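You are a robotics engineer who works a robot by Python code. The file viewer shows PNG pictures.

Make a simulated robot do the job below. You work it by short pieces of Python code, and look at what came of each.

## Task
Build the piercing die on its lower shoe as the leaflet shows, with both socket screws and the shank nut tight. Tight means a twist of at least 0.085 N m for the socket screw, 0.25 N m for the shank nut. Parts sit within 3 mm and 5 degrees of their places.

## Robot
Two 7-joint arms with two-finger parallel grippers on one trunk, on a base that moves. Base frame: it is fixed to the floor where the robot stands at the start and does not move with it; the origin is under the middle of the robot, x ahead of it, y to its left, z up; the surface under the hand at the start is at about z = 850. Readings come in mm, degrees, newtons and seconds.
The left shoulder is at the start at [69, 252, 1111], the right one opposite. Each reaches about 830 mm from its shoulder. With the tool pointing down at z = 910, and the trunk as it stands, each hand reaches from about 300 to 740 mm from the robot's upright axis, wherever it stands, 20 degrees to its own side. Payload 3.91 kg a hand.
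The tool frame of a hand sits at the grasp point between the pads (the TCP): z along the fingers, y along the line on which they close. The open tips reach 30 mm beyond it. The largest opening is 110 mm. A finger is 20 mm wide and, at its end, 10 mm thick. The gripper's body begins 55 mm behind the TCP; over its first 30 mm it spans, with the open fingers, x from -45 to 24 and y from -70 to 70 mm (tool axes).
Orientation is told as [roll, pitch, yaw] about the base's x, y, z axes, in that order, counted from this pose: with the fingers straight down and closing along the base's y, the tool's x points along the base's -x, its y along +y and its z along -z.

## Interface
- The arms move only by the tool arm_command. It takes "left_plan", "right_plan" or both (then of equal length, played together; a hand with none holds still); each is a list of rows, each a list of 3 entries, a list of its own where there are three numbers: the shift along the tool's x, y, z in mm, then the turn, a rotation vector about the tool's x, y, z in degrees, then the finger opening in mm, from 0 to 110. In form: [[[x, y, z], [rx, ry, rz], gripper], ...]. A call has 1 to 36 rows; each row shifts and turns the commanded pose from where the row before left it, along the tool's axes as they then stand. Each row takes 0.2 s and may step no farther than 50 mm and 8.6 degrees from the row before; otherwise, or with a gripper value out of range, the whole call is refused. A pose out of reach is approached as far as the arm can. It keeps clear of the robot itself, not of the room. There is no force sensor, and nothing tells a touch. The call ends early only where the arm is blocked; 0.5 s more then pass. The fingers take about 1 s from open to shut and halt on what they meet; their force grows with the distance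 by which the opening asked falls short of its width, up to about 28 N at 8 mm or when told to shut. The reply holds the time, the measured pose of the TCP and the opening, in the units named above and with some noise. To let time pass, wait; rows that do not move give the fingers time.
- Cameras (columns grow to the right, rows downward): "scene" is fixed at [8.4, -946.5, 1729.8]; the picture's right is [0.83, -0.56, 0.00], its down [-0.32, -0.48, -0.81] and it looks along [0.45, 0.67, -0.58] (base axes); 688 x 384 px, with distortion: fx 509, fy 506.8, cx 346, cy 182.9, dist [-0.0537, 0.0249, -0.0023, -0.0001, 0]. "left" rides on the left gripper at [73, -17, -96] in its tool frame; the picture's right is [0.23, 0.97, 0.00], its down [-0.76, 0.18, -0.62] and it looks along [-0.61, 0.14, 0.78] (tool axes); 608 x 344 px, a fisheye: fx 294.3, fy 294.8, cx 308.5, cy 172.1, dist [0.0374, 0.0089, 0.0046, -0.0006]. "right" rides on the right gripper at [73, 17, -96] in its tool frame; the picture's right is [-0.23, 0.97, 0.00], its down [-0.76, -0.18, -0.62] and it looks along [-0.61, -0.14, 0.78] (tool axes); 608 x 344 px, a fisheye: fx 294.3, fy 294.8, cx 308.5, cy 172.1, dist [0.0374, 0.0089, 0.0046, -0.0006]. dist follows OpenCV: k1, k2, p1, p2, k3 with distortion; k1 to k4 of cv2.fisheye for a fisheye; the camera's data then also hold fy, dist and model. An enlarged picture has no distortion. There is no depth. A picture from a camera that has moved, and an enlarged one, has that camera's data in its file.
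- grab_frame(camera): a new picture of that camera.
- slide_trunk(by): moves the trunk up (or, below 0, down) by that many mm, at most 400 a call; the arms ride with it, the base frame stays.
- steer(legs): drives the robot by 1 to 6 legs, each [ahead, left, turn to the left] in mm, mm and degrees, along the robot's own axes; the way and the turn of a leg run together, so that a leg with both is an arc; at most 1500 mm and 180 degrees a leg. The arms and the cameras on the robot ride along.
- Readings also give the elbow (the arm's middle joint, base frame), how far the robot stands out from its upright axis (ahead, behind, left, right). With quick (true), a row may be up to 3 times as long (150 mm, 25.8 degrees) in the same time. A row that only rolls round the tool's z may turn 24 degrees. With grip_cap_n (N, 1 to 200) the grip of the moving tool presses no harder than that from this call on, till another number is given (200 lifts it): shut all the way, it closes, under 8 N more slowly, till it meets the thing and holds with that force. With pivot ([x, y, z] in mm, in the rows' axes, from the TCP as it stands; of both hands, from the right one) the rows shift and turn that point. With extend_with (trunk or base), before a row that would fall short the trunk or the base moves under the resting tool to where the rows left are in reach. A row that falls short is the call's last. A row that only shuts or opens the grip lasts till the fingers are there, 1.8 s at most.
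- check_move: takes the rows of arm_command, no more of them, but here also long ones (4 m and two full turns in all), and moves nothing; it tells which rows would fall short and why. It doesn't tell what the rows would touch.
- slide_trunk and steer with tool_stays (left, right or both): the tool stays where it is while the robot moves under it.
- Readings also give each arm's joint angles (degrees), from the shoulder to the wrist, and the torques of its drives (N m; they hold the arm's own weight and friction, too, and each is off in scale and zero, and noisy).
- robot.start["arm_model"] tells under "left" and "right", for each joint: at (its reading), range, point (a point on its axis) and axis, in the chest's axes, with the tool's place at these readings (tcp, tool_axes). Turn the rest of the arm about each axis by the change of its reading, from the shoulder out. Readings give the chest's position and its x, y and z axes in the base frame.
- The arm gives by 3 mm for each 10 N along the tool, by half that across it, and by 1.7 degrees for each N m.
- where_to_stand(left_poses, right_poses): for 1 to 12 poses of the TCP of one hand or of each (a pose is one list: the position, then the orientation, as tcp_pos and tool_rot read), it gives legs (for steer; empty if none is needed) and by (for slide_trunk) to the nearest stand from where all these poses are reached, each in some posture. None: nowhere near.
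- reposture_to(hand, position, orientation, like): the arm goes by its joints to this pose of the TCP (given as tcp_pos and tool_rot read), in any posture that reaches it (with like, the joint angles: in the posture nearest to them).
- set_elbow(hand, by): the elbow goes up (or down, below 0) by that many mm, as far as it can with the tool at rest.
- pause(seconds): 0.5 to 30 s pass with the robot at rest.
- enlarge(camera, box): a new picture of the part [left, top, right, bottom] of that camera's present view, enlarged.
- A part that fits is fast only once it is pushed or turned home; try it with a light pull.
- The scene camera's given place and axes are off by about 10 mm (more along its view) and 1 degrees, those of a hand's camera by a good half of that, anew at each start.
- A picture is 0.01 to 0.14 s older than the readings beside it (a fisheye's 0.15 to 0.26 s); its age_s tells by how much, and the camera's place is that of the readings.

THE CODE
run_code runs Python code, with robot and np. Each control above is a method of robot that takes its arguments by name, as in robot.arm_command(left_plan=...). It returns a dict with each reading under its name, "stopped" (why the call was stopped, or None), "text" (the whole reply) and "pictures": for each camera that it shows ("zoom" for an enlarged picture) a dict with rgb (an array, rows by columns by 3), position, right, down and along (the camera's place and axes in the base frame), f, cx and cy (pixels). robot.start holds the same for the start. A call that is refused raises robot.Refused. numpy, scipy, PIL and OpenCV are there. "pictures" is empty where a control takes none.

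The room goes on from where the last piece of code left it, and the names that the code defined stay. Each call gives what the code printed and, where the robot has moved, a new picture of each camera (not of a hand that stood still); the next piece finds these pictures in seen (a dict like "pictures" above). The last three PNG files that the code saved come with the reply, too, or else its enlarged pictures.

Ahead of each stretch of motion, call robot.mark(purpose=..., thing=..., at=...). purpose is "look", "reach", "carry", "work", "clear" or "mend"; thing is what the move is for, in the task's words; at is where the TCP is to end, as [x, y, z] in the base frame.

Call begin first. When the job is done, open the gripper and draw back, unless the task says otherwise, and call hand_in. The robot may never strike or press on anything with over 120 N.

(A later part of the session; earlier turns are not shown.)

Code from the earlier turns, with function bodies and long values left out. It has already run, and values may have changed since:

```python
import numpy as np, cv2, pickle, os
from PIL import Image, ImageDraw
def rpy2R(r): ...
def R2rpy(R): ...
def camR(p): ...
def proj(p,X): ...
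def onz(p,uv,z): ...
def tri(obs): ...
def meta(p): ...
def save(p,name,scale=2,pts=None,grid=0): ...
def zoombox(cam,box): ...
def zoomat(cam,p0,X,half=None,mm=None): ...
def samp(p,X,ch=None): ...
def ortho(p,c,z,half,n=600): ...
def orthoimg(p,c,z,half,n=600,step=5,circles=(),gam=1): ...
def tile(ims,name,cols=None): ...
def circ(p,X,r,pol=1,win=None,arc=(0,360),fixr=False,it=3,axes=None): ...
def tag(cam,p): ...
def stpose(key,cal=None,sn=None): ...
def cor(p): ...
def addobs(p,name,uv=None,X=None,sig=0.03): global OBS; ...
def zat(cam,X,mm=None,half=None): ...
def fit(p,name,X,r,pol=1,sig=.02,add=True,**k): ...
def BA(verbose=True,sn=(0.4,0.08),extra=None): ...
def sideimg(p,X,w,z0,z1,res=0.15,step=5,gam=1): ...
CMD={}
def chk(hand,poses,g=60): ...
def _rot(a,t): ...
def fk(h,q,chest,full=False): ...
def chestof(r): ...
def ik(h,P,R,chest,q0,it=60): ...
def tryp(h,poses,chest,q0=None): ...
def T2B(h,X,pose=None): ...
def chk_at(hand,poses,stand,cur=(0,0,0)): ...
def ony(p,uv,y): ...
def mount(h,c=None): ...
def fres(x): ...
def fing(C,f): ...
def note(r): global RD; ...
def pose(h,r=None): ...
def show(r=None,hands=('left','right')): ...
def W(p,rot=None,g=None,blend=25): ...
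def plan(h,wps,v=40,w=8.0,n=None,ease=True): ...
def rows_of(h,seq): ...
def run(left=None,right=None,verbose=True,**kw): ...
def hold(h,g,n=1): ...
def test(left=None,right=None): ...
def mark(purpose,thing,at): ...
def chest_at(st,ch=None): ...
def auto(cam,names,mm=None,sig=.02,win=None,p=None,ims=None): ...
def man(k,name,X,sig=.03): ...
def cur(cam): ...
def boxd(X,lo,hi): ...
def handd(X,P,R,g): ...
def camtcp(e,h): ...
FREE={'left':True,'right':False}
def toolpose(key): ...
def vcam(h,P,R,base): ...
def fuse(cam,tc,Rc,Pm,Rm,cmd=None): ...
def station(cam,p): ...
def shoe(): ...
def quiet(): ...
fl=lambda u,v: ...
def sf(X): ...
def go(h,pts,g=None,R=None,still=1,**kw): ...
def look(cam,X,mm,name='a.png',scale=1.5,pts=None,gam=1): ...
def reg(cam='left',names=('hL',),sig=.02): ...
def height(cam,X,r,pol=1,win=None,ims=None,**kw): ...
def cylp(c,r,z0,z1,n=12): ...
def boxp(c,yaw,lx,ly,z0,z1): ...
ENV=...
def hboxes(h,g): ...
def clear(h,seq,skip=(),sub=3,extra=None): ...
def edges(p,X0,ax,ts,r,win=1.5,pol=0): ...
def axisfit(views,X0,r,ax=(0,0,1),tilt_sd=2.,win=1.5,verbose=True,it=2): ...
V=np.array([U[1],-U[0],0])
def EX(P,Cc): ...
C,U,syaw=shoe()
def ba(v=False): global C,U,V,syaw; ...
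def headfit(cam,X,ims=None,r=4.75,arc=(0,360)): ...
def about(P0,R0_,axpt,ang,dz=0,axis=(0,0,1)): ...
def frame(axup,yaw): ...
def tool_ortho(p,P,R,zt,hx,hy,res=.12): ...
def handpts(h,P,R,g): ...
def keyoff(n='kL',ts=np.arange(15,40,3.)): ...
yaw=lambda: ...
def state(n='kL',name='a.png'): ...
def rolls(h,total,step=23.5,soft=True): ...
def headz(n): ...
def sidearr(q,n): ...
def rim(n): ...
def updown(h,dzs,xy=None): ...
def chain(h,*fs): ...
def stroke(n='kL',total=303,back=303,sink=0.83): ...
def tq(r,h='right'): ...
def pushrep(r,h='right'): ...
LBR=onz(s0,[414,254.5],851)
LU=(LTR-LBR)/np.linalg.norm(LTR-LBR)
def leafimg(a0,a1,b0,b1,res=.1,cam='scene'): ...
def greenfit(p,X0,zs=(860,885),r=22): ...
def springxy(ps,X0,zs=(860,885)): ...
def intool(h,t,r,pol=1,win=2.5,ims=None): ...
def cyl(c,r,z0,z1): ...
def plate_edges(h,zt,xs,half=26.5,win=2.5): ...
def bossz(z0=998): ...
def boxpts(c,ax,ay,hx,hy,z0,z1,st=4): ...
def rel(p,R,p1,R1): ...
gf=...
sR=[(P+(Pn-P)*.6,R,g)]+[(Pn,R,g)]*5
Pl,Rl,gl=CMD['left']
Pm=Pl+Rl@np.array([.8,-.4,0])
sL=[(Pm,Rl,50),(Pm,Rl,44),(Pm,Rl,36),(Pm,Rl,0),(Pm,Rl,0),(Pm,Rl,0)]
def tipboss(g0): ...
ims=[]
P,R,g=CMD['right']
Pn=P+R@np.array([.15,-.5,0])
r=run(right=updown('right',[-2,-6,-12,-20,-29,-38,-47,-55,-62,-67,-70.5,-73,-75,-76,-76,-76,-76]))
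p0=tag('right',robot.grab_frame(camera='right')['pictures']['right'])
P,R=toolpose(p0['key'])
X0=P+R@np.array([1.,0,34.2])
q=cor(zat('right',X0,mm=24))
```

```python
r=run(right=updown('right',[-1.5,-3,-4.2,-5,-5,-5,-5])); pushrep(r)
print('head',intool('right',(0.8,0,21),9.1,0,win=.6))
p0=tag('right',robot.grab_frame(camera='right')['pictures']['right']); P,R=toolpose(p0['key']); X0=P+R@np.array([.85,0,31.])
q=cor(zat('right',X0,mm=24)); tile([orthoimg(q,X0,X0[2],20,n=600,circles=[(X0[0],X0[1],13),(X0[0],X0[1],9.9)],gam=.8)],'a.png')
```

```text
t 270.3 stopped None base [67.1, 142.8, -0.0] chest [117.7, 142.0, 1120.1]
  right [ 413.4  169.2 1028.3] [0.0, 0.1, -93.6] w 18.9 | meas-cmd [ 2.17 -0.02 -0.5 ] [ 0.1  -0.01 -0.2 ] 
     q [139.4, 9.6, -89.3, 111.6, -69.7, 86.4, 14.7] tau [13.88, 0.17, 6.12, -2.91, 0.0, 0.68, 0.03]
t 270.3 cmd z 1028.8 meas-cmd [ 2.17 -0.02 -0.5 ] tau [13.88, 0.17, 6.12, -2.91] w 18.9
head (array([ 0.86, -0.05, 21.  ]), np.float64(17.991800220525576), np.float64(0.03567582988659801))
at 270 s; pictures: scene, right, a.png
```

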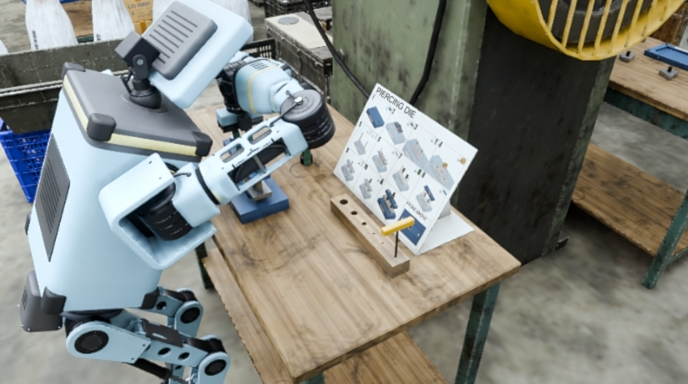

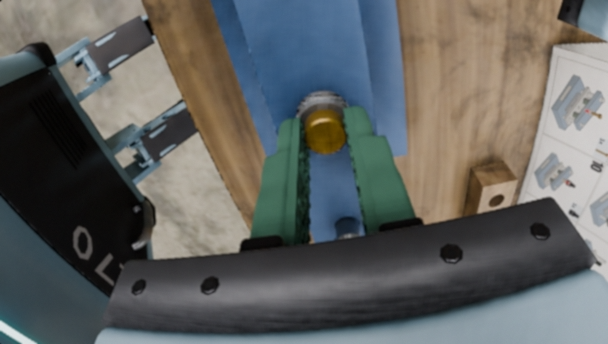

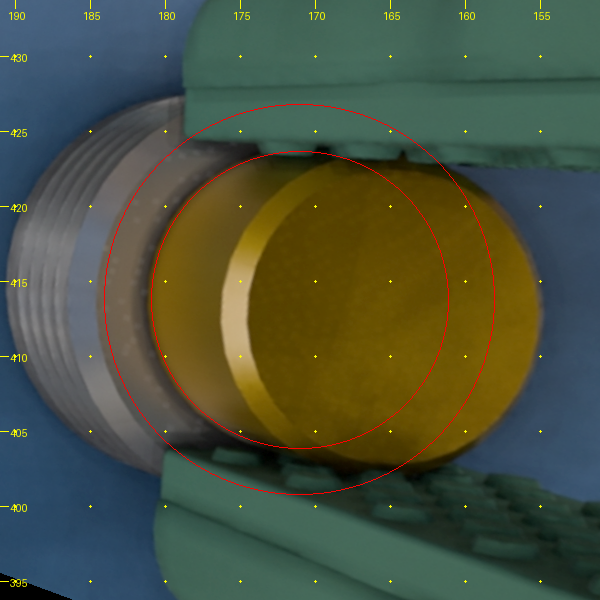

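```python
ENV['punch']=cyl(C,10,998,1008); ENV.pop('nut',None)
PR,RR,gr=CMD['right']
opn=[(PR+[0,0,.8],RR,30),(PR+[0,0,2],RR,44)]
keep=list(CMD['right']); CMD['right']=list(opn[-1])
sR=plan('right',[W([PR[0],PR[1],1075],RR,46,blend=22),W([470,-40,1095],RR,50,blend=60),W([530,-230,1085],RR,50)],v=42)
print(len(sR),clear('right',sR))
PL,RL,gl=CMD['left']; YA=64; RN=rpy2R([0,0,YA]); TN=np.array([C[0]+.3,C[1]-.3,1049.5])
NUT=[([-20,-20,10],[20,20,35])]
sL=[(PL+[0,0,2],RL,0),(PL+[0,0,8],RL,0)]
sL=chain('left',lambda:sL,lambda:plan('left',[W([PL[0]-2,PL[1],975],RL,0,blend=40),W([570,225,1060],[0,0,8],0,blend=50),W([470,195,1082],[0,0,45],0,blend=40),W([TN[0],TN[1],1074],RN,0,blend=14),W(TN,RN,0)],v=28,w=7))
print(len(sL),clear('left',[(a,b,40) for a,b,c in sL],extra=NUT))
n=max(len(sL),len(sR))+3
sLL=sL+[sL[-1]]*(n-len(sL)); sRR=sR+[sR[-1]]*(n-len(sR))
print(test(left=sLL,right=sRR))
CMD['right']=keep
for a,b in list(zip(sLL,sRR))[::2]: print(np.round(a[0]),np.round(R2rpy(a[1])[2]),np.round(b[0]))
```

```text
13 {'punch': 11.6, 'boss': 11.6, 'upper': 21.8}
20 {'punch': 6.5, 'boss': 16.5, 'upper': 29.5}
every row is in reach
[631. 230. 886.] -20.0 [ 411.  169. 1049.]
[630. 230. 905.] -20.0 [ 428.  111. 1081.]
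[627. 230. 958.] -20.0 [ 449.   35. 1088.]
[ 609.  228. 1004.] -11.0 [ 471.  -41. 1093.]
[ 579.  225. 1041.] 3.0 [ 494. -117. 1091.]
[ 547.  218. 1063.] 16.0 [ 518. -192. 1087.]
[ 512.  208. 1073.] 30.0 [ 530. -230. 1085.]
[ 477.  197. 1079.] 43.0 [ 530. -230. 1085.]
[ 436.  182. 1077.] 56.0 [ 530. -230. 1085.]
[ 412.  172. 1058.] 64.0 [ 530. -230. 1085.]
[ 412.  172. 1050.] 64.0 [ 530. -230. 1085.]
[ 412.  172. 1050.] 64.0 [ 530. -230. 1085.]
at 270 s; pictures: scene
```

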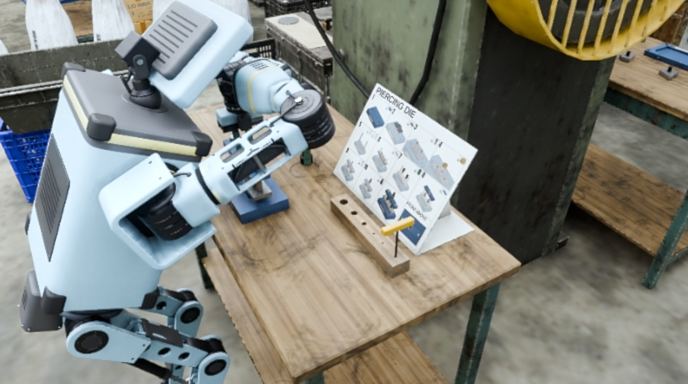

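```python
mark('clear','punch',sR[-1][0]); r=run(right=opn,verbose=False); print(r['right_grip_width'])
p0=tag('right',robot.grab_frame(camera='right')['pictures']['right']); P,R=toolpose(p0['key'])
mark('carry','shank nut',[TN[0],TN[1],1032])
r=run(left=sLL,right=sRR); FREE['left']=FREE['right']=True
ims=[]; print('nut',intool('left',(0.,0,-21.3),10.95,0,win=1.,ims=ims))
look('scene',C+[0,0,125],45,'a.png'); look('left',C+[0,0,115],75,'b.png')
```

```text
43.9
t 276.1 stopped None base [67.1, 142.8, -0.0] chest [117.4, 141.4, 1122.4]
  left [ 411.1  171.7 1049.9] [-0.1, -0.1, 63.9] w 39.4 | meas-cmd [-1.23 -0.72  0.4 ] [ 0.05 -0.13 -0.1 ] 
     q [153.2, 19.4, -99.3, 118.9, 120.1, -77.8, 157.7] tau [13.26, 2.19, 6.44, -5.75, -0.03, -0.06, -0.04]
  right [ 530.9 -230.3 1085.4] [-0.3, -0.3, -93.3] w 50.0 | meas-cmd [ 0.9 -0.3  0.4] [-0.28  0.32  0.1 ] 
     q [137.4, 64.2, -85.3, 103.0, -76.8, 109.2, -45.5] tau [12.95, -5.61, 8.28, -2.02, 0.11, 0.03, -0.01]
nut (array([ -0.01,  -0.17, -21.3 ]), np.float64(21.91087595055458), np.float64(0.02212204059566414))
at 276 s; pictures: scene, right, left, a.png, b.png
```

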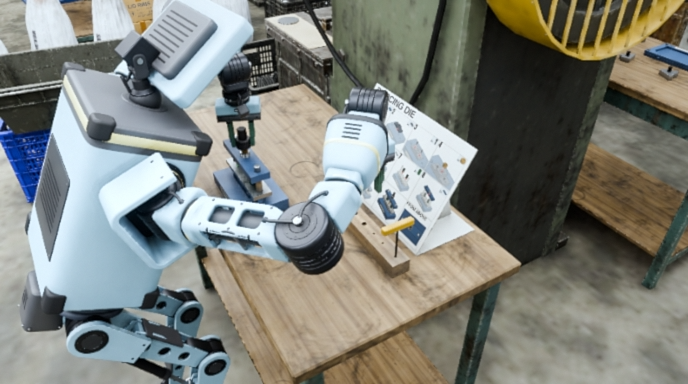

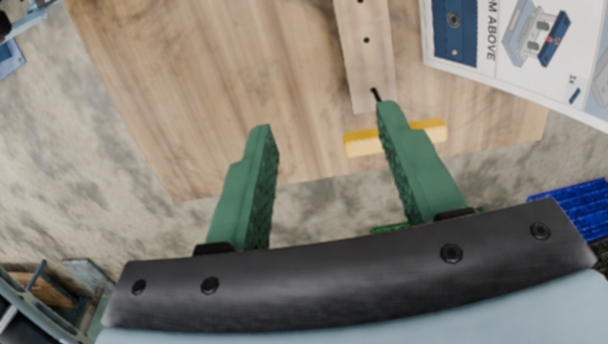

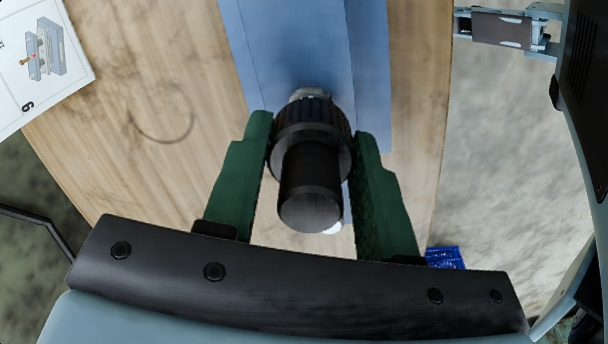

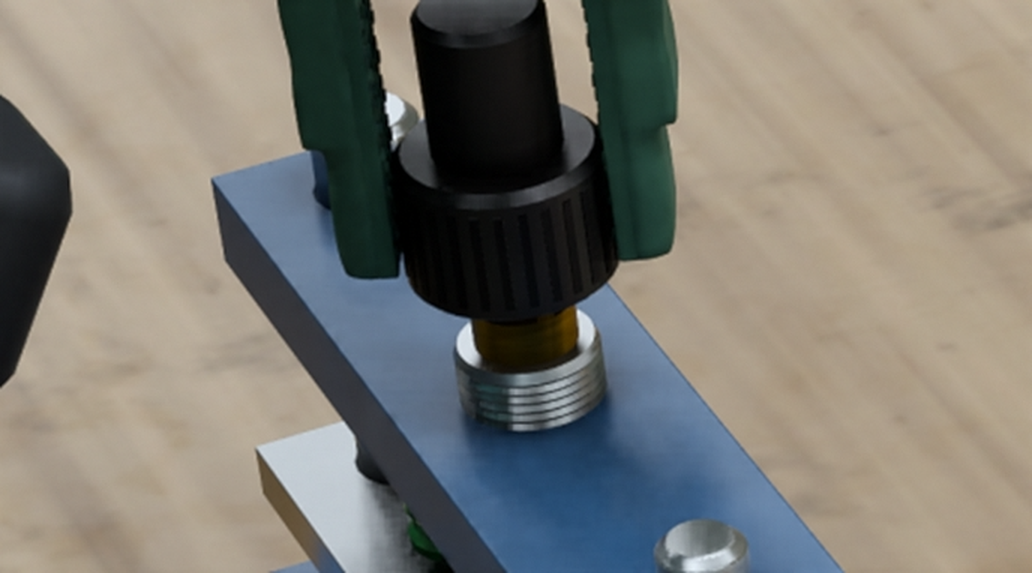

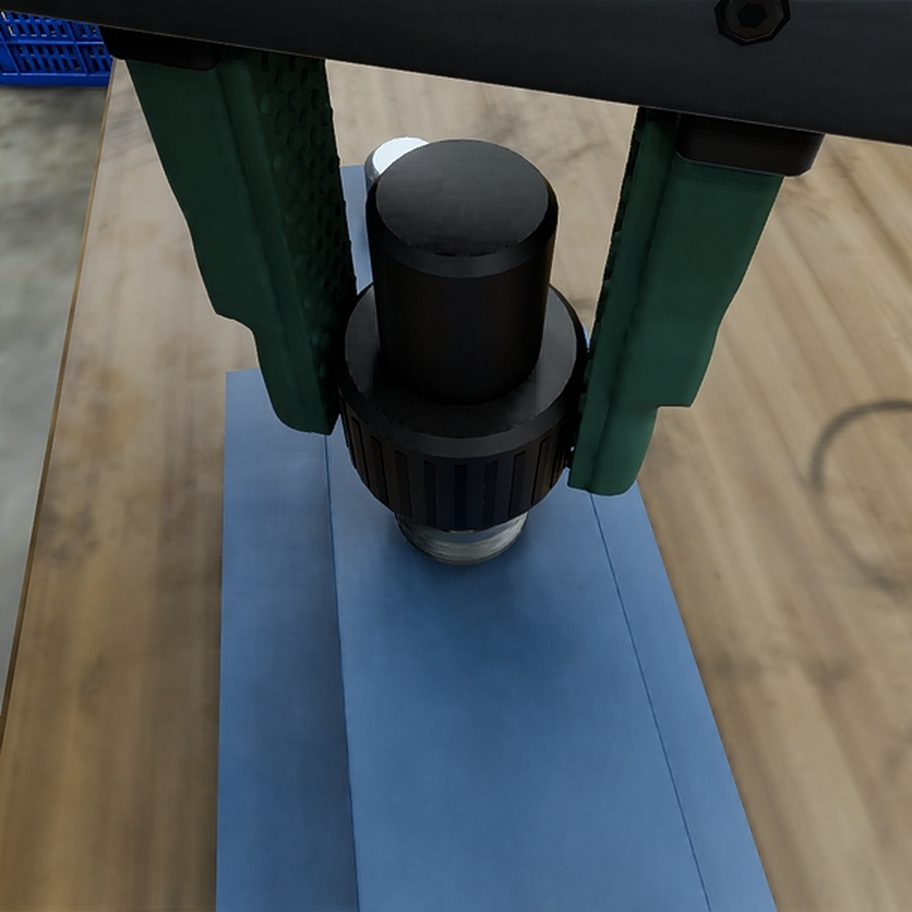

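```python
ims=[]
p0=tag('left',robot.grab_frame(camera='left')['pictures']['left']); P,R=toolpose(p0['key']); print('tool',P,sf(P),P-CMD['left'][0],R2rpy(R))
qs=cor(zat('scene',C+[0,0,135],mm=50))
eb=edges(qs,np.r_[C[:2],985.],np.array([0,0,1.]),np.arange(3,11,1.),14,2.); print('boss',[(round(e[2],2),round(e[3],1)) for e in eb],eb[0][1])
en=edges(qs,np.r_[C[:2],P[2]],np.array([0,0,1.]),np.arange(4,19,2.),12.5,2.5); print('shank',[(round(e[2],2),round(e[3],1)) for e in en])
ims.append(sideimg(qs,C,30,970,1080,res=.12)); 
q=cor(zat('left',C+[0,0,100],mm=40))
X,rr,e=circ(q,np.r_[C[:2],985.],14,0,win=2.5,arc=(215,295),fixr=True); print('foot',sf(X),e)
ims.append(orthoimg(q,C,985,32,n=900,circles=[(C[0],C[1],14),(X[0],X[1],14)]))
for nm,X0,dr,al in [('edge+',C+27*V-30*U,V,U),('edge-',C-27*V-30*U,V,U)]:
    X0=np.r_[X0[:2],985.]
    qq=cor(zat('left',X0,mm=14)); ss=np.arange(-4,4,.04); aa=np.arange(-4,4,.25)
    I=samp(qq,X0+aa[:,None,None]*al+ss[None,:,None]*dr).astype(float).mean(0)
    d=np.linalg.norm(gf(I,4,axis=0,order=1),axis=1); print(nm,ss[np.argmax(d)])
ims[0].save('a.png') if hasattr(ims[0],'save') else tile([ims[0]],'a.png'); tile([ims[1]],'b.png')
```

```text
tool [ 411.92  172.15 1049.69] [ -0.08  -0.57 164.54] [-0.42 -0.27  0.19] [-0.04 -0.03 63.96]
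boss [(np.float64(-0.71), np.float64(28.0)), (np.float64(-0.73), np.float64(27.9)), (np.float64(-0.81), np.float64(27.9)), (np.float64(-0.71), np.float64(27.9)), (np.float64(-0.73), np.float64(27.8)), (np.float64(-0.84), np.float64(27.6)), (np.float64(0.08), np.float64(26.1)), (np.float64(0.03), np.float64(26.3))] [-0.94  0.34  0.  ]
shank [(np.float64(-0.44), np.float64(24.8)), (np.float64(-0.44), np.float64(24.8)), (np.float64(-0.44), np.float64(24.8)), (np.float64(-0.43), np.float64(24.7)), (np.float64(-0.43), np.float64(24.8)), (np.float64(-0.42), np.float64(24.7)), (np.float64(-0.43), np.float64(24.8)), (np.float64(-0.41), np.float64(24.8))]
foot [ 0.59  0.91 99.85] 0.023230430645559075
edge+ 0.20000000000000373
edge- 0.8000000000000043
at 276 s; pictures: a.png, b.png
```

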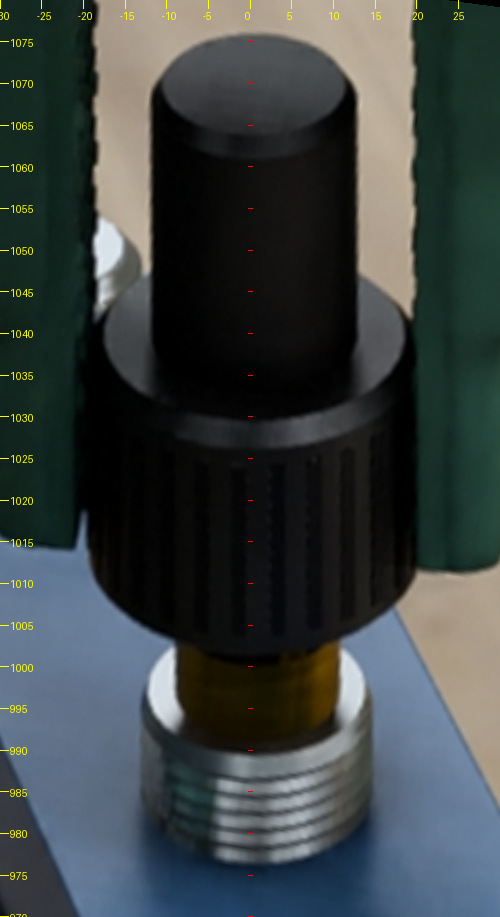

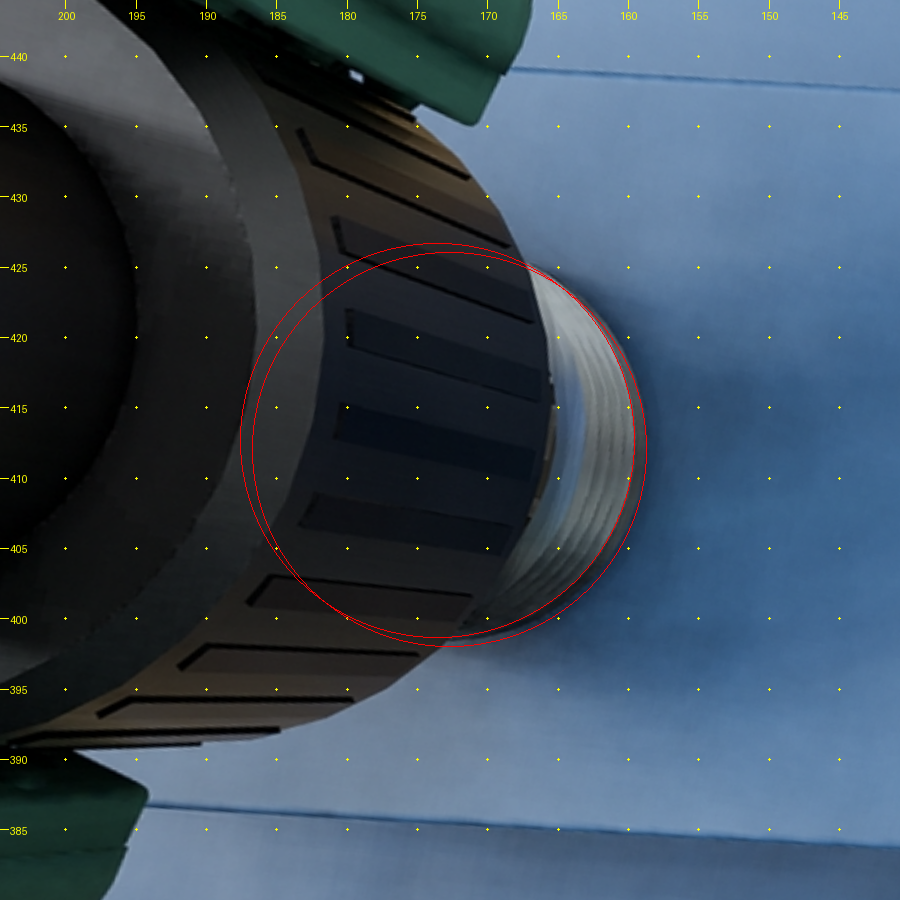

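```python
FREE['left']=False
def nutz(name=None):
    qs=cor(zat('scene',C+[0,0,122],mm=45)); X=np.r_[(C+.5*V)[:2],0.]; o=qs['position']; v=X[:2]-o[:2]; D=np.linalg.norm(v); v/=D; s=np.array([v[1],-v[0],0])
    zz=np.arange(968,1072,.05); ss=np.arange(-2,2.1,.5)
    I=samp(qs,X+ss[None,:,None]*s+zz[:,None,None]*np.array([0,0,1.])).astype(float).mean(1).mean(1)
    d=gf(I,5,order=1); k=(zz>970)&(zz<1003); dark=np.where(k&(I<28))[0]
    z=zz[dark[0]] if len(dark) else np.nan
    if len(dark):
        w=slice(max(dark[0]-30,0),dark[0]+10); z=zz[w][np.argmin(d[w])]
    zb=o[2]+(z-o[2])*(D-20)/D
    if name: tile([sideimg(qs,X,30,968,1072,res=.14)],name)
    return round(zb+.7,2)
print(nutz())
P,R,g=CMD['left']; Pn=P+.55*V+.6*U
r=run(left=[(Pn+[0,0,d],R,g) for d in (-1.5,-4,-7,-10,-13,-15,-16.8,-18.3,-19.5,-19.5,-19.5,-19.5)]); pushrep(r,'left')
print(nutz('a.png'), 'nut',intool('left',(0.,0,-21.3),10.95,0,win=1.))
```

```text
1002.35
t 278.6 stopped None base [67.1, 142.8, -0.0] chest [117.0, 141.2, 1122.5]
  left [ 411.8  171.8 1032.2] [-0.1, 0.0, 63.9] w 39.4 | meas-cmd [-1.12 -1.19  2.2 ] [-0.04 -0.09 -0.1 ] 
     q [151.6, 19.2, -100.7, 120.2, 117.6, -76.1, 158.6] tau [12.42, 2.18, 4.85, -5.01, -0.35, -0.46, -0.02]
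t 278.6 cmd z 1030.0 meas-cmd [-1.12 -1.19  2.2 ] tau [12.42, 2.18, 4.85, -5.01] w 39.4
987.5 nut (array([  0.05,  -0.17, -21.3 ]), np.float64(21.908607601730978), np.float64(0.029836587681402627))
at 279 s; pictures: scene, left, a.png
```

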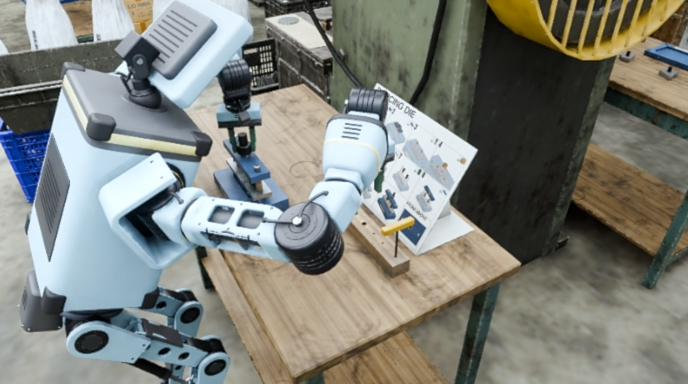

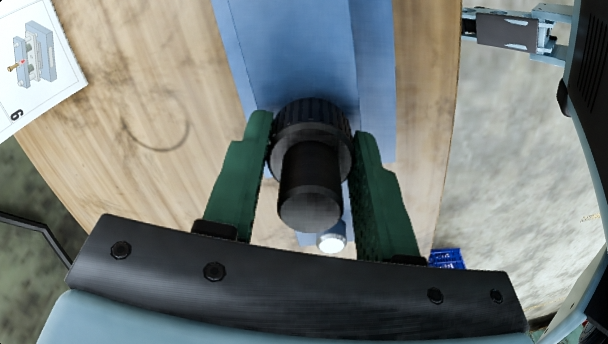

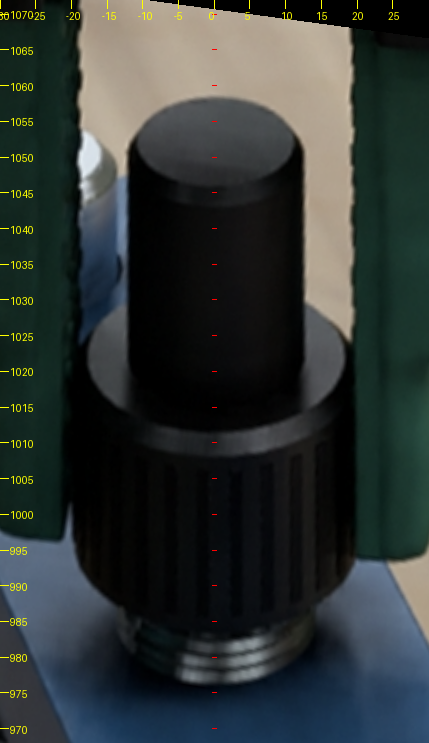

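```python
def nutz(name=None):
    qs=cor(zat('scene',C+[0,0,135],mm=52)); X=np.r_[(C+.3*V)[:2],0.]; o=qs['position']; v=X[:2]-o[:2]; D=np.linalg.norm(v); v/=D; s=np.array([v[1],-v[0],0])
    zz=np.arange(1040,1062,.05); ss=np.arange(-2,2.1,.5)
    I=samp(qs,X+ss[None,:,None]*s+zz[:,None,None]*np.array([0,0,1.])).astype(float).mean(1).mean(1)
    d=gf(I,5,order=1); z=zz[np.argmax(d)]
    if name: tile([sideimg(qs,X,30,968,1068,res=.14)],name)
    return round(z-1058.3+996.7,2),round(d.max(),2)
print(nutz())
s=rolls('left',326); s=s+[s[-1]]*2
t=test(left=s); print(len(s),t)
if 'every' in t:
    mark('work','shank nut',CMD['left'][0])
    r=run(left=s); tq(r,'left'); print(nutz('a.png'))
```

```text
(np.float64(996.9), np.float64(5.05))
17 every row is in reach
t 282.1 stopped None base [67.1, 142.8, -0.0] chest [116.7, 141.5, 1123.0]
  left [ 412.5  172.  1030.6] [0.0, -0.1, 97.9] w 39.4 | meas-cmd [-0.42 -0.99  0.6 ] [ 0.1   0.01 -0.1 ] 
     q [125.5, 18.6, -76.1, 120.3, 103.8, -100.4, -158.1] tau [15.11, 2.29, 7.36, -3.45, -0.16, -0.66, -0.09]
t 282.1 tau7 -0.09 lag -0.10 w 39.4 q7 -158.1 dz 0.6
(np.float64(995.15), np.float64(7.25))
at 282 s; pictures: scene, left, a.png
```

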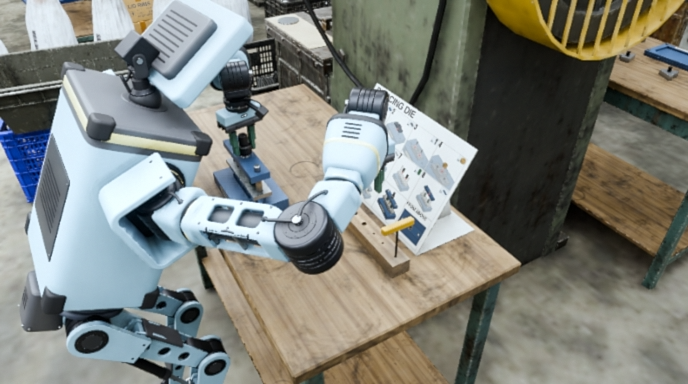

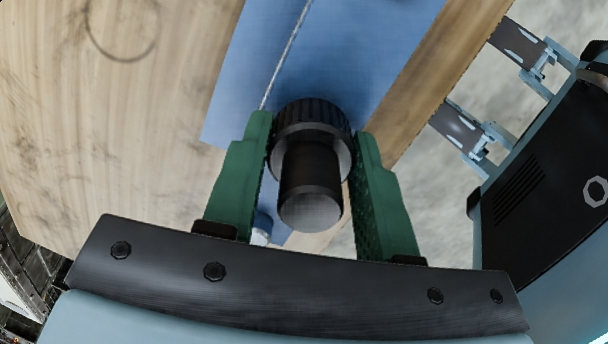

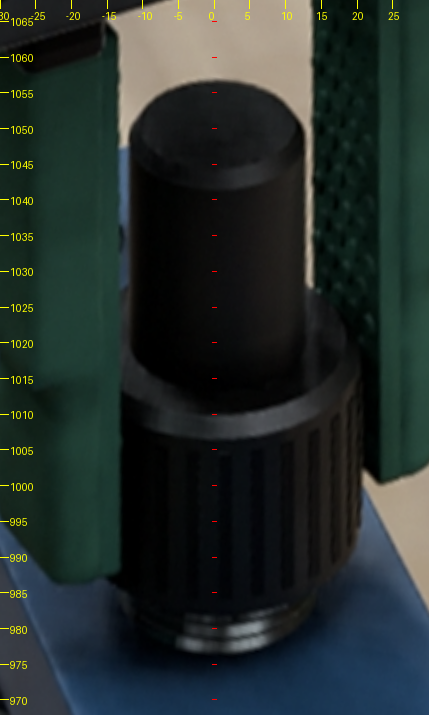

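```python
def regrip(a,dz0):
    return chain('left',lambda:[(CMD['left'][0]+[0,0,dz0],CMD['left'][1],52)],lambda:hold('left',52,1) if dz0 else [],lambda:rolls('left',-a),lambda:hold('left',0,1)) if dz0 else chain('left',lambda:hold('left',52,1),lambda:rolls('left',-a),lambda:hold('left',0,1))
def cycle(a,b,dz0):
    return chain('left',lambda:regrip(a,dz0),lambda:updown('left',[-.9]),lambda:rolls('left',b))
for i in range(2):
    s=cycle(326,326,0 if i==0 else -.9)
    if i==0: print(len(s),test(left=s))
    mark('work','shank nut',s[-1][0])
    r=run(left=s,verbose=False); t7=tq(r,'left'); print('  nut',nutz('a.png'),r['left_joint torques'],r['stopped'])
    if abs(t7)>.2 or r['stopped']: break
```

```text
33 every row is in reach
t 290.2 tau7 0.04 lag 0.10 w 39.5 q7 -157.4 dz -0.9
  nut (np.float64(993.4), np.float64(7.43)) [15.65, 1.07, 7.84, -3.46, -0.59, 0.02, 0.04] None
t 298.3 tau7 -0.06 lag -0.20 w 39.5 q7 -158.1 dz 0.5
  nut (np.float64(991.7), np.float64(7.58)) [15.62, 1.37, 7.42, -3.65, -0.42, -0.79, -0.06] None
at 298 s; pictures: scene, left, a.png
```

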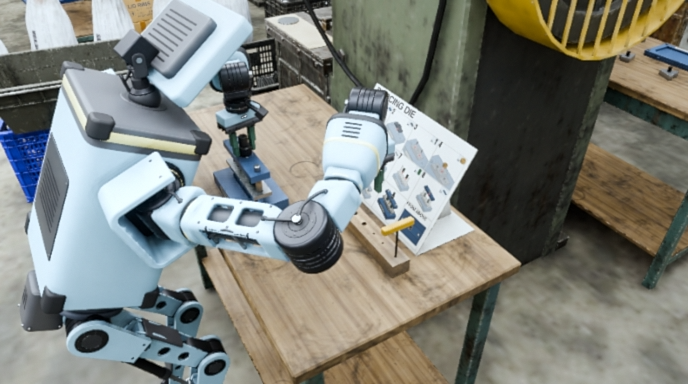

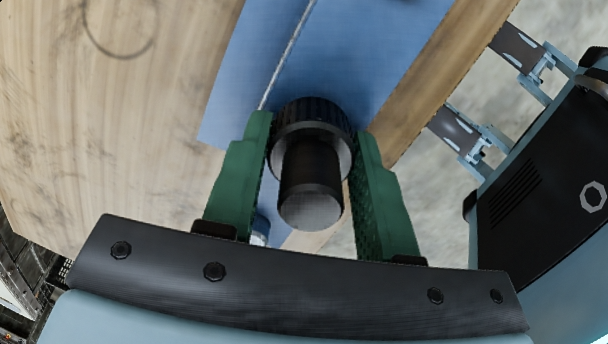

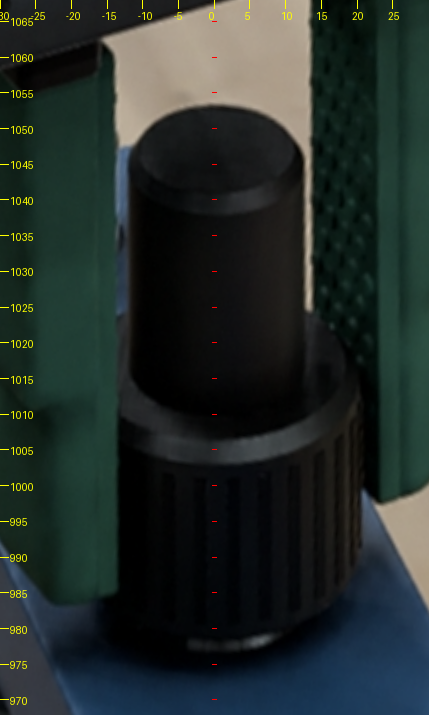

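```python
def stroke(parts,dz0=-.9,back=326,lim=.17):
    s=chain('left',lambda:regrip(back,dz0),lambda:updown('left',[-.9]),lambda:rolls('left',parts[0]))
    mark('work','shank nut',s[-1][0])
    r=run(left=s,verbose=False); t7=tq(r,'left'); done=parts[0]
    for a in parts[1:]:
        if abs(t7)>lim or r['stopped']: break
        r=run(left=rolls('left',a,soft=False),verbose=False); t7=tq(r,'left'); done+=a
    print('  turned',done,'nut',nutz('a.png'),r['left_joint torques'],r['stopped']); return t7,done
stroke([163,163])
```

```text
t 305.0 tau7 -0.08 lag -0.10 w 39.9 q7 2.4 dz 1.7
t 306.8 tau7 -0.07 lag -0.20 w 39.9 q7 -157.9 dz 0.6
  turned 326 nut (np.float64(989.85), np.float64(7.75)) [14.95, 1.03, 7.77, -3.57, -0.66, 0.01, -0.07] None
at 307 s; pictures: scene, a.png
```

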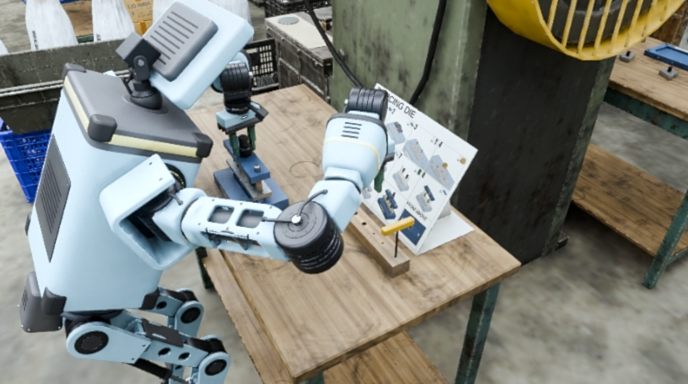

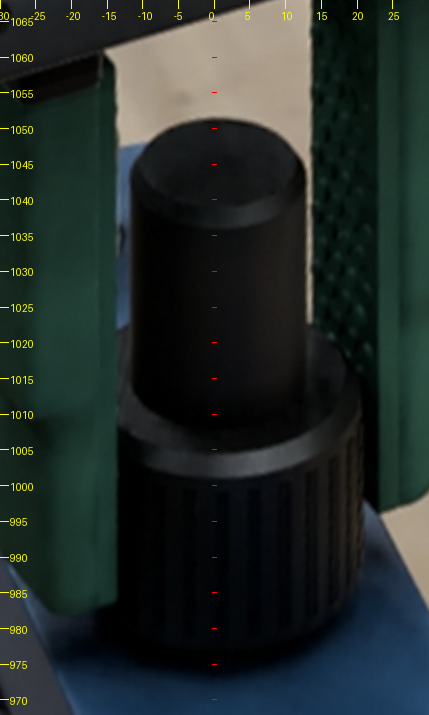

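```python
stroke([91,47,47,47,47,47])
```

```text
t 312.8 tau7 -0.04 lag -0.20 w 39.4 q7 71.8 dz 1.2
t 313.6 tau7 -0.13 lag -0.20 w 39.4 q7 26.2 dz 0.9
t 314.4 tau7 -0.24 lag 0.30 w 39.6 q7 -18.7 dz 0.7
  turned 185 nut (np.float64(989.25), np.float64(6.28)) [13.84, 1.49, 6.73, -4.58, -0.71, -0.32, -0.24] None
at 314 s; pictures: scene, left, a.png
```

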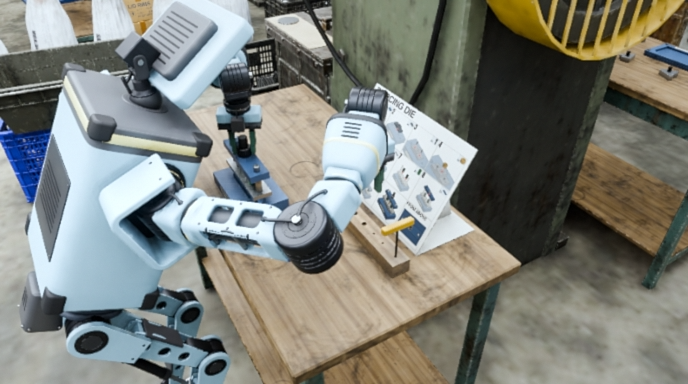

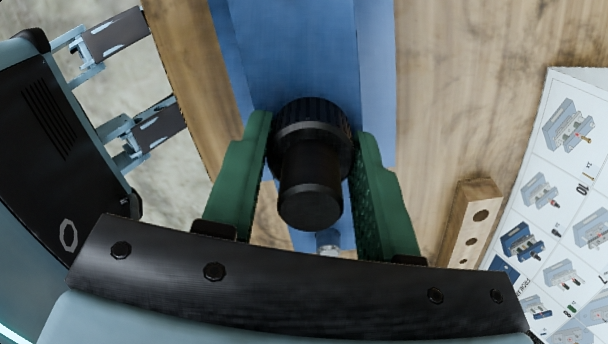

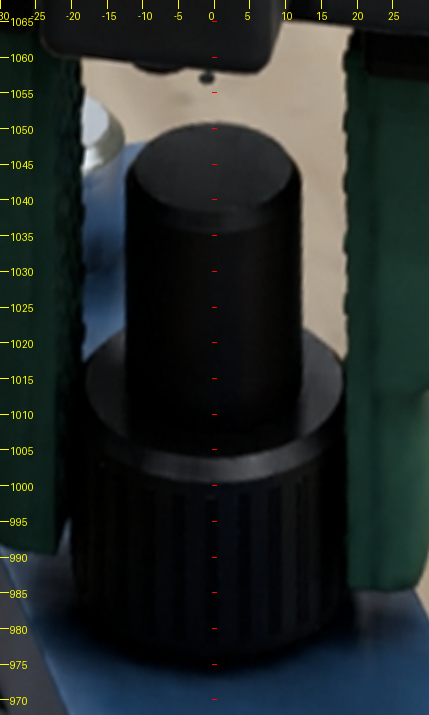

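```python
def t7s(n=6):
    v=[]
    for i in range(n):
        g=robot.grab_frame(camera='scene'); v.append(g['left_joint torques'][6] if 'left_joint torques' in g else np.nan)
    return v
print(t7s())
mark('work','shank nut',CMD['left'][0])
for i in range(5):
    r=run(left=rolls('left',20,step=10,soft=False),verbose=False); t7=tq(r,'left')
    if abs(t7)>.42: break
print(t7s(),nutz('a.png'))
```

```text
[nan, nan, nan, nan, nan, nan]
t 315.2 tau7 -0.47 lag 0.50 w 39.6 q7 -38.3 dz 2.1
[nan, nan, nan, nan, nan, nan] (np.float64(989.25), np.float64(7.16))
at 315 s; pictures: scene, left, a.png
```

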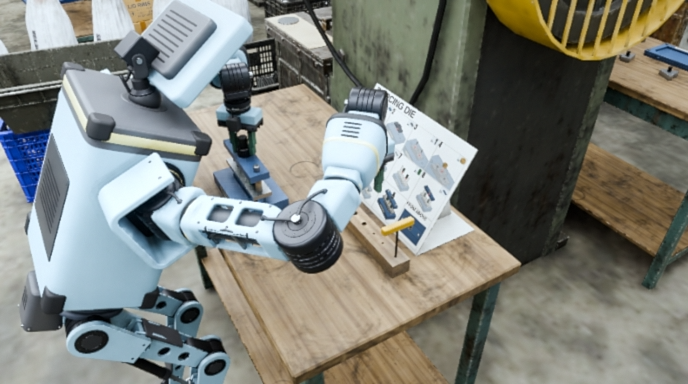

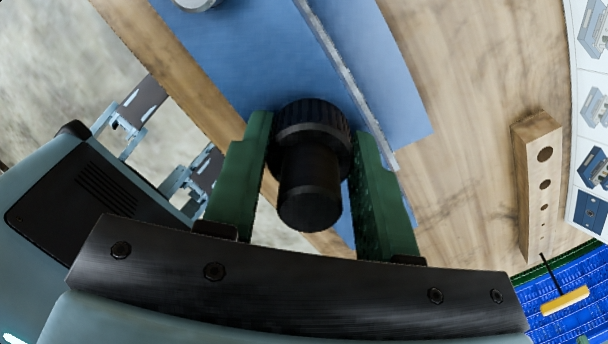

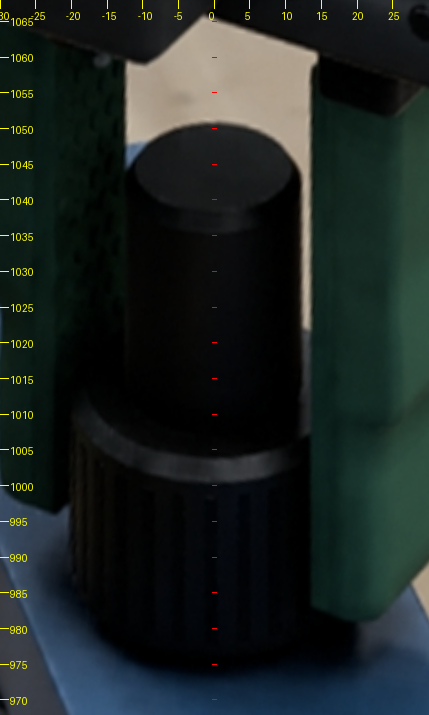

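```python
g=robot.grab_frame(camera='right')['pictures']['right']
z=robot.enlarge(camera='scene',box=[378,195,412,229])['pictures']['zoom']; Image.fromarray(z['rgb']).resize((800,800*z['rgb'].shape[0]//z['rgb'].shape[1])).save('a.png')
z=robot.enlarge(camera='left',box=[555,125,608,205])['pictures']['zoom']; Image.fromarray(z['rgb']).save('b.png')
look('scene',C+[0,0,80],100,'c.png',gam=.7)
import os; print([f for f in os.listdir('.') if not f.endswith('_zoom.png')][:80])
```

```text
['now.json', '.link', '.new', 'a.png', '.mark', 'c.png', 's.png', '.shown', 'lib.py', 'printed.txt', 'left.png', 'pics', 'b.png', 'right.png']
at 315 s; pictures: a.png, b.png, c.png
```

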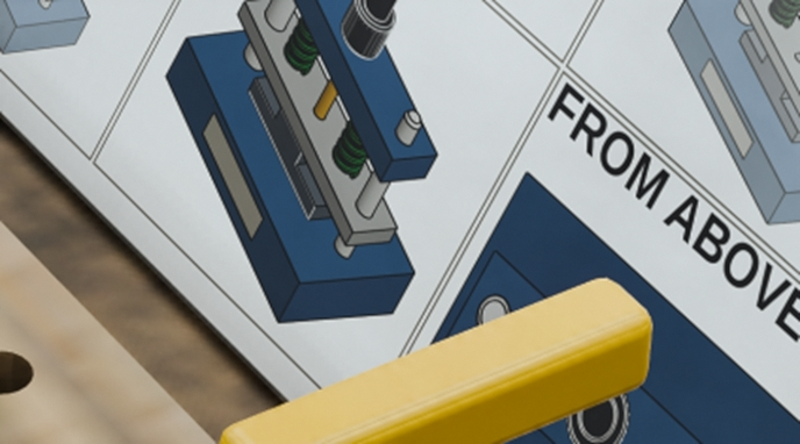

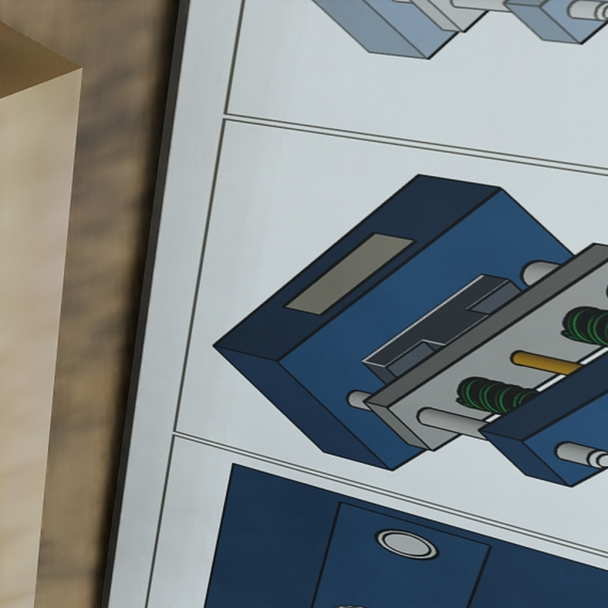

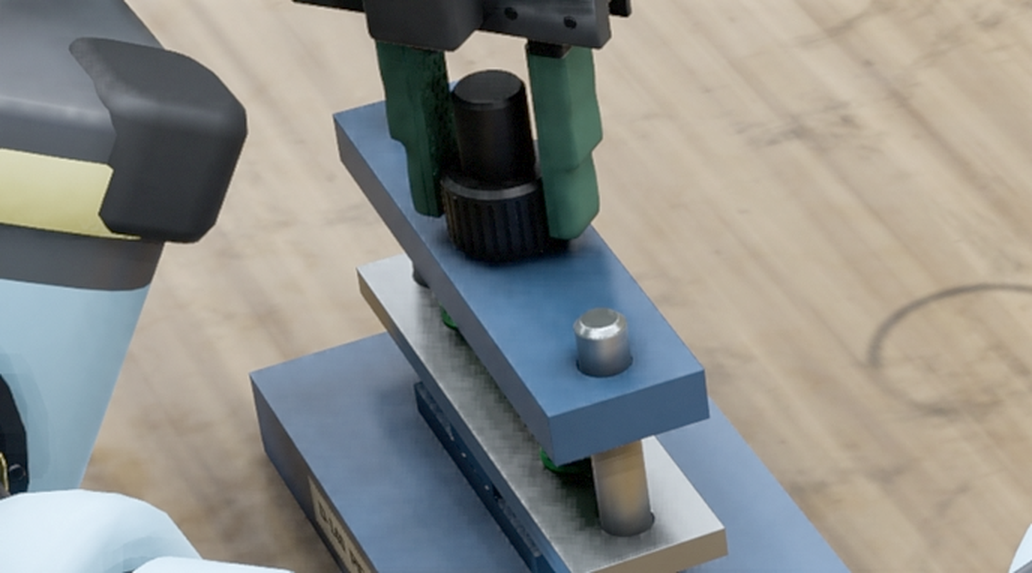

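```python
print(LBR,LU)
im=leafimg(85,205,0,110,res=.11); im.save('a.png'); print(im.size)
try:
    im=leafimg(100,190,35,110,res=.08,cam='right'); im.save('b.png')
except Exception as e: print(e)
```

```text
[ 644.05 -282.53  851.  ] [ 0.5  -0.03  0.86]
(1091, 1000)
at 315 s; pictures: a.png, b.png
```

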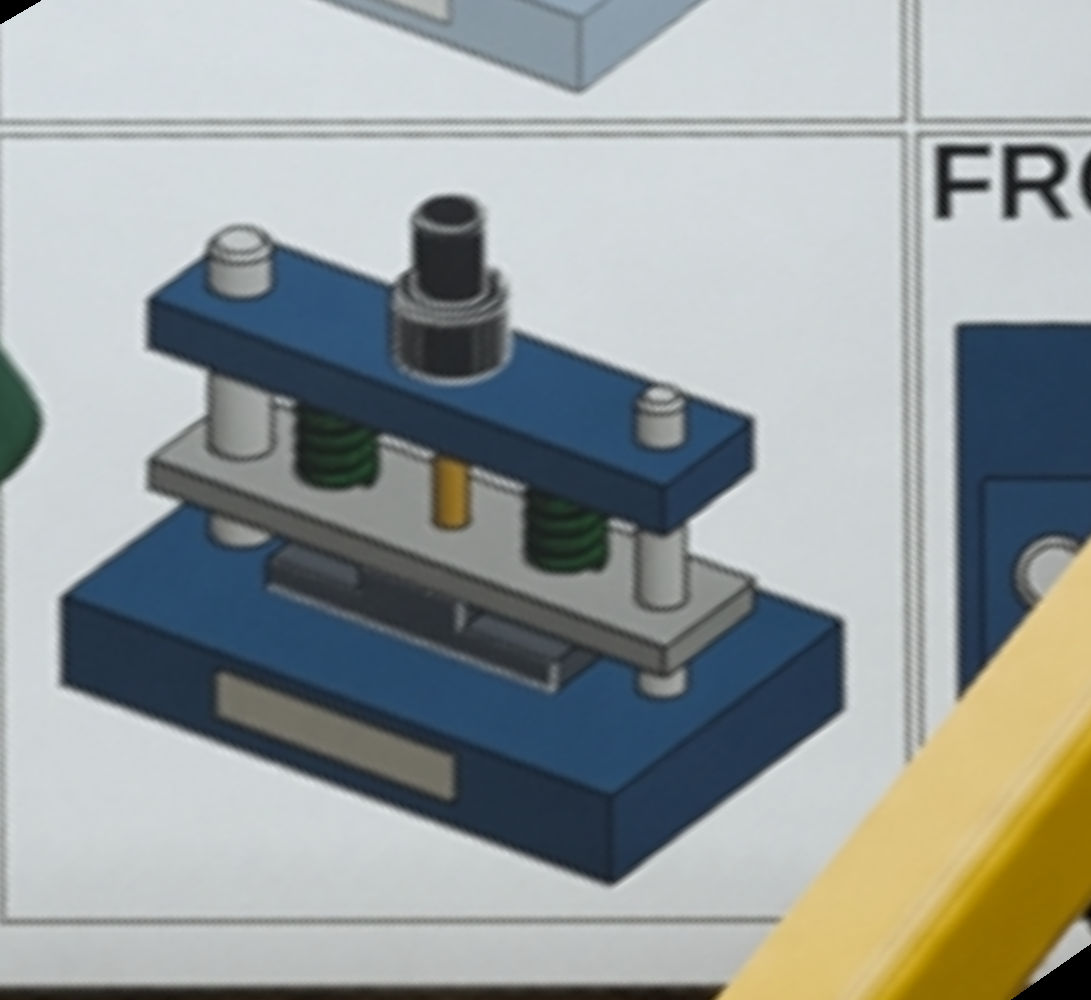

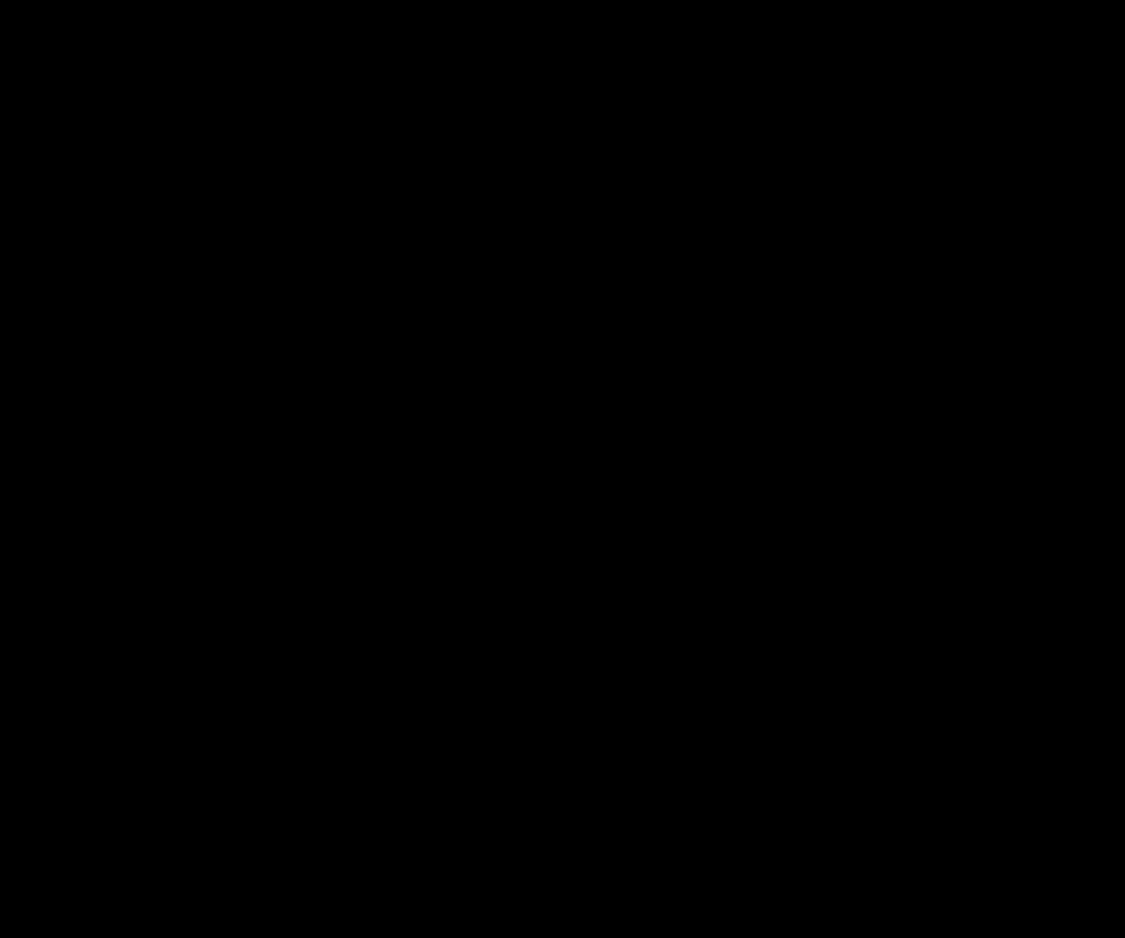

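```python
ENV['nut']=np.r_[cyl(C,20,989,1015),cyl(C,12.5,1015,1046)]
PL,RL,gl=CMD['left']; print(PL,R2rpy(RL))
opn=[(PL,RL,50),(PL,RL,64)]
keep=list(CMD['left']); CMD['left']=list(opn[-1])
sL=plan('left',[W([PL[0],PL[1],1100],RL,68,blend=20),W([470,270,1120],RL,70,blend=40),W([510,340,1120],RL,70)],v=34); sL=sL+[sL[-1]]*2
print(len(sL),clear('left',sL)); t=test(left=sL); print(t); CMD['left']=keep
if 'every' in t:
    mark('clear','shank nut',sL[-1][0])
    r=run(left=opn+sL); FREE['left']=True
    print(nutz())
    look('scene',C+[0,0,60],125,'a.png',gam=.8)
    try: look('left',C+[0,0,70],95,'b.png',gam=.8)
    except Exception as e: print(e)
```

```text
[ 412.92  172.99 1023.7 ] [   0.    0. -141.]
12 {'nut': 11.9, 'upper': 13.4, 'boss': 17.9, 'punch': 21.8, 'sprL': 34.3, 'sprR': 34.7}
every row is in reach
t 318.5 stopped None base [67.1, 142.8, -0.0] chest [117.4, 142.0, 1119.7]
  left [ 509.6  339.2 1119.4] [0.0, -0.2, -141.0] w 69.6 | meas-cmd [-0.4 -0.8 -0.6] [-0.13  0.16 -0.  ] 
     q [143.8, 43.8, -85.7, 107.3, 114.3, -104.4, -73.4] tau [13.61, -2.02, 6.44, -3.8, -0.15, -0.08, 0.04]
(np.float64(989.25), np.float64(5.05))
at 319 s; pictures: scene, left, a.png, b.png
```

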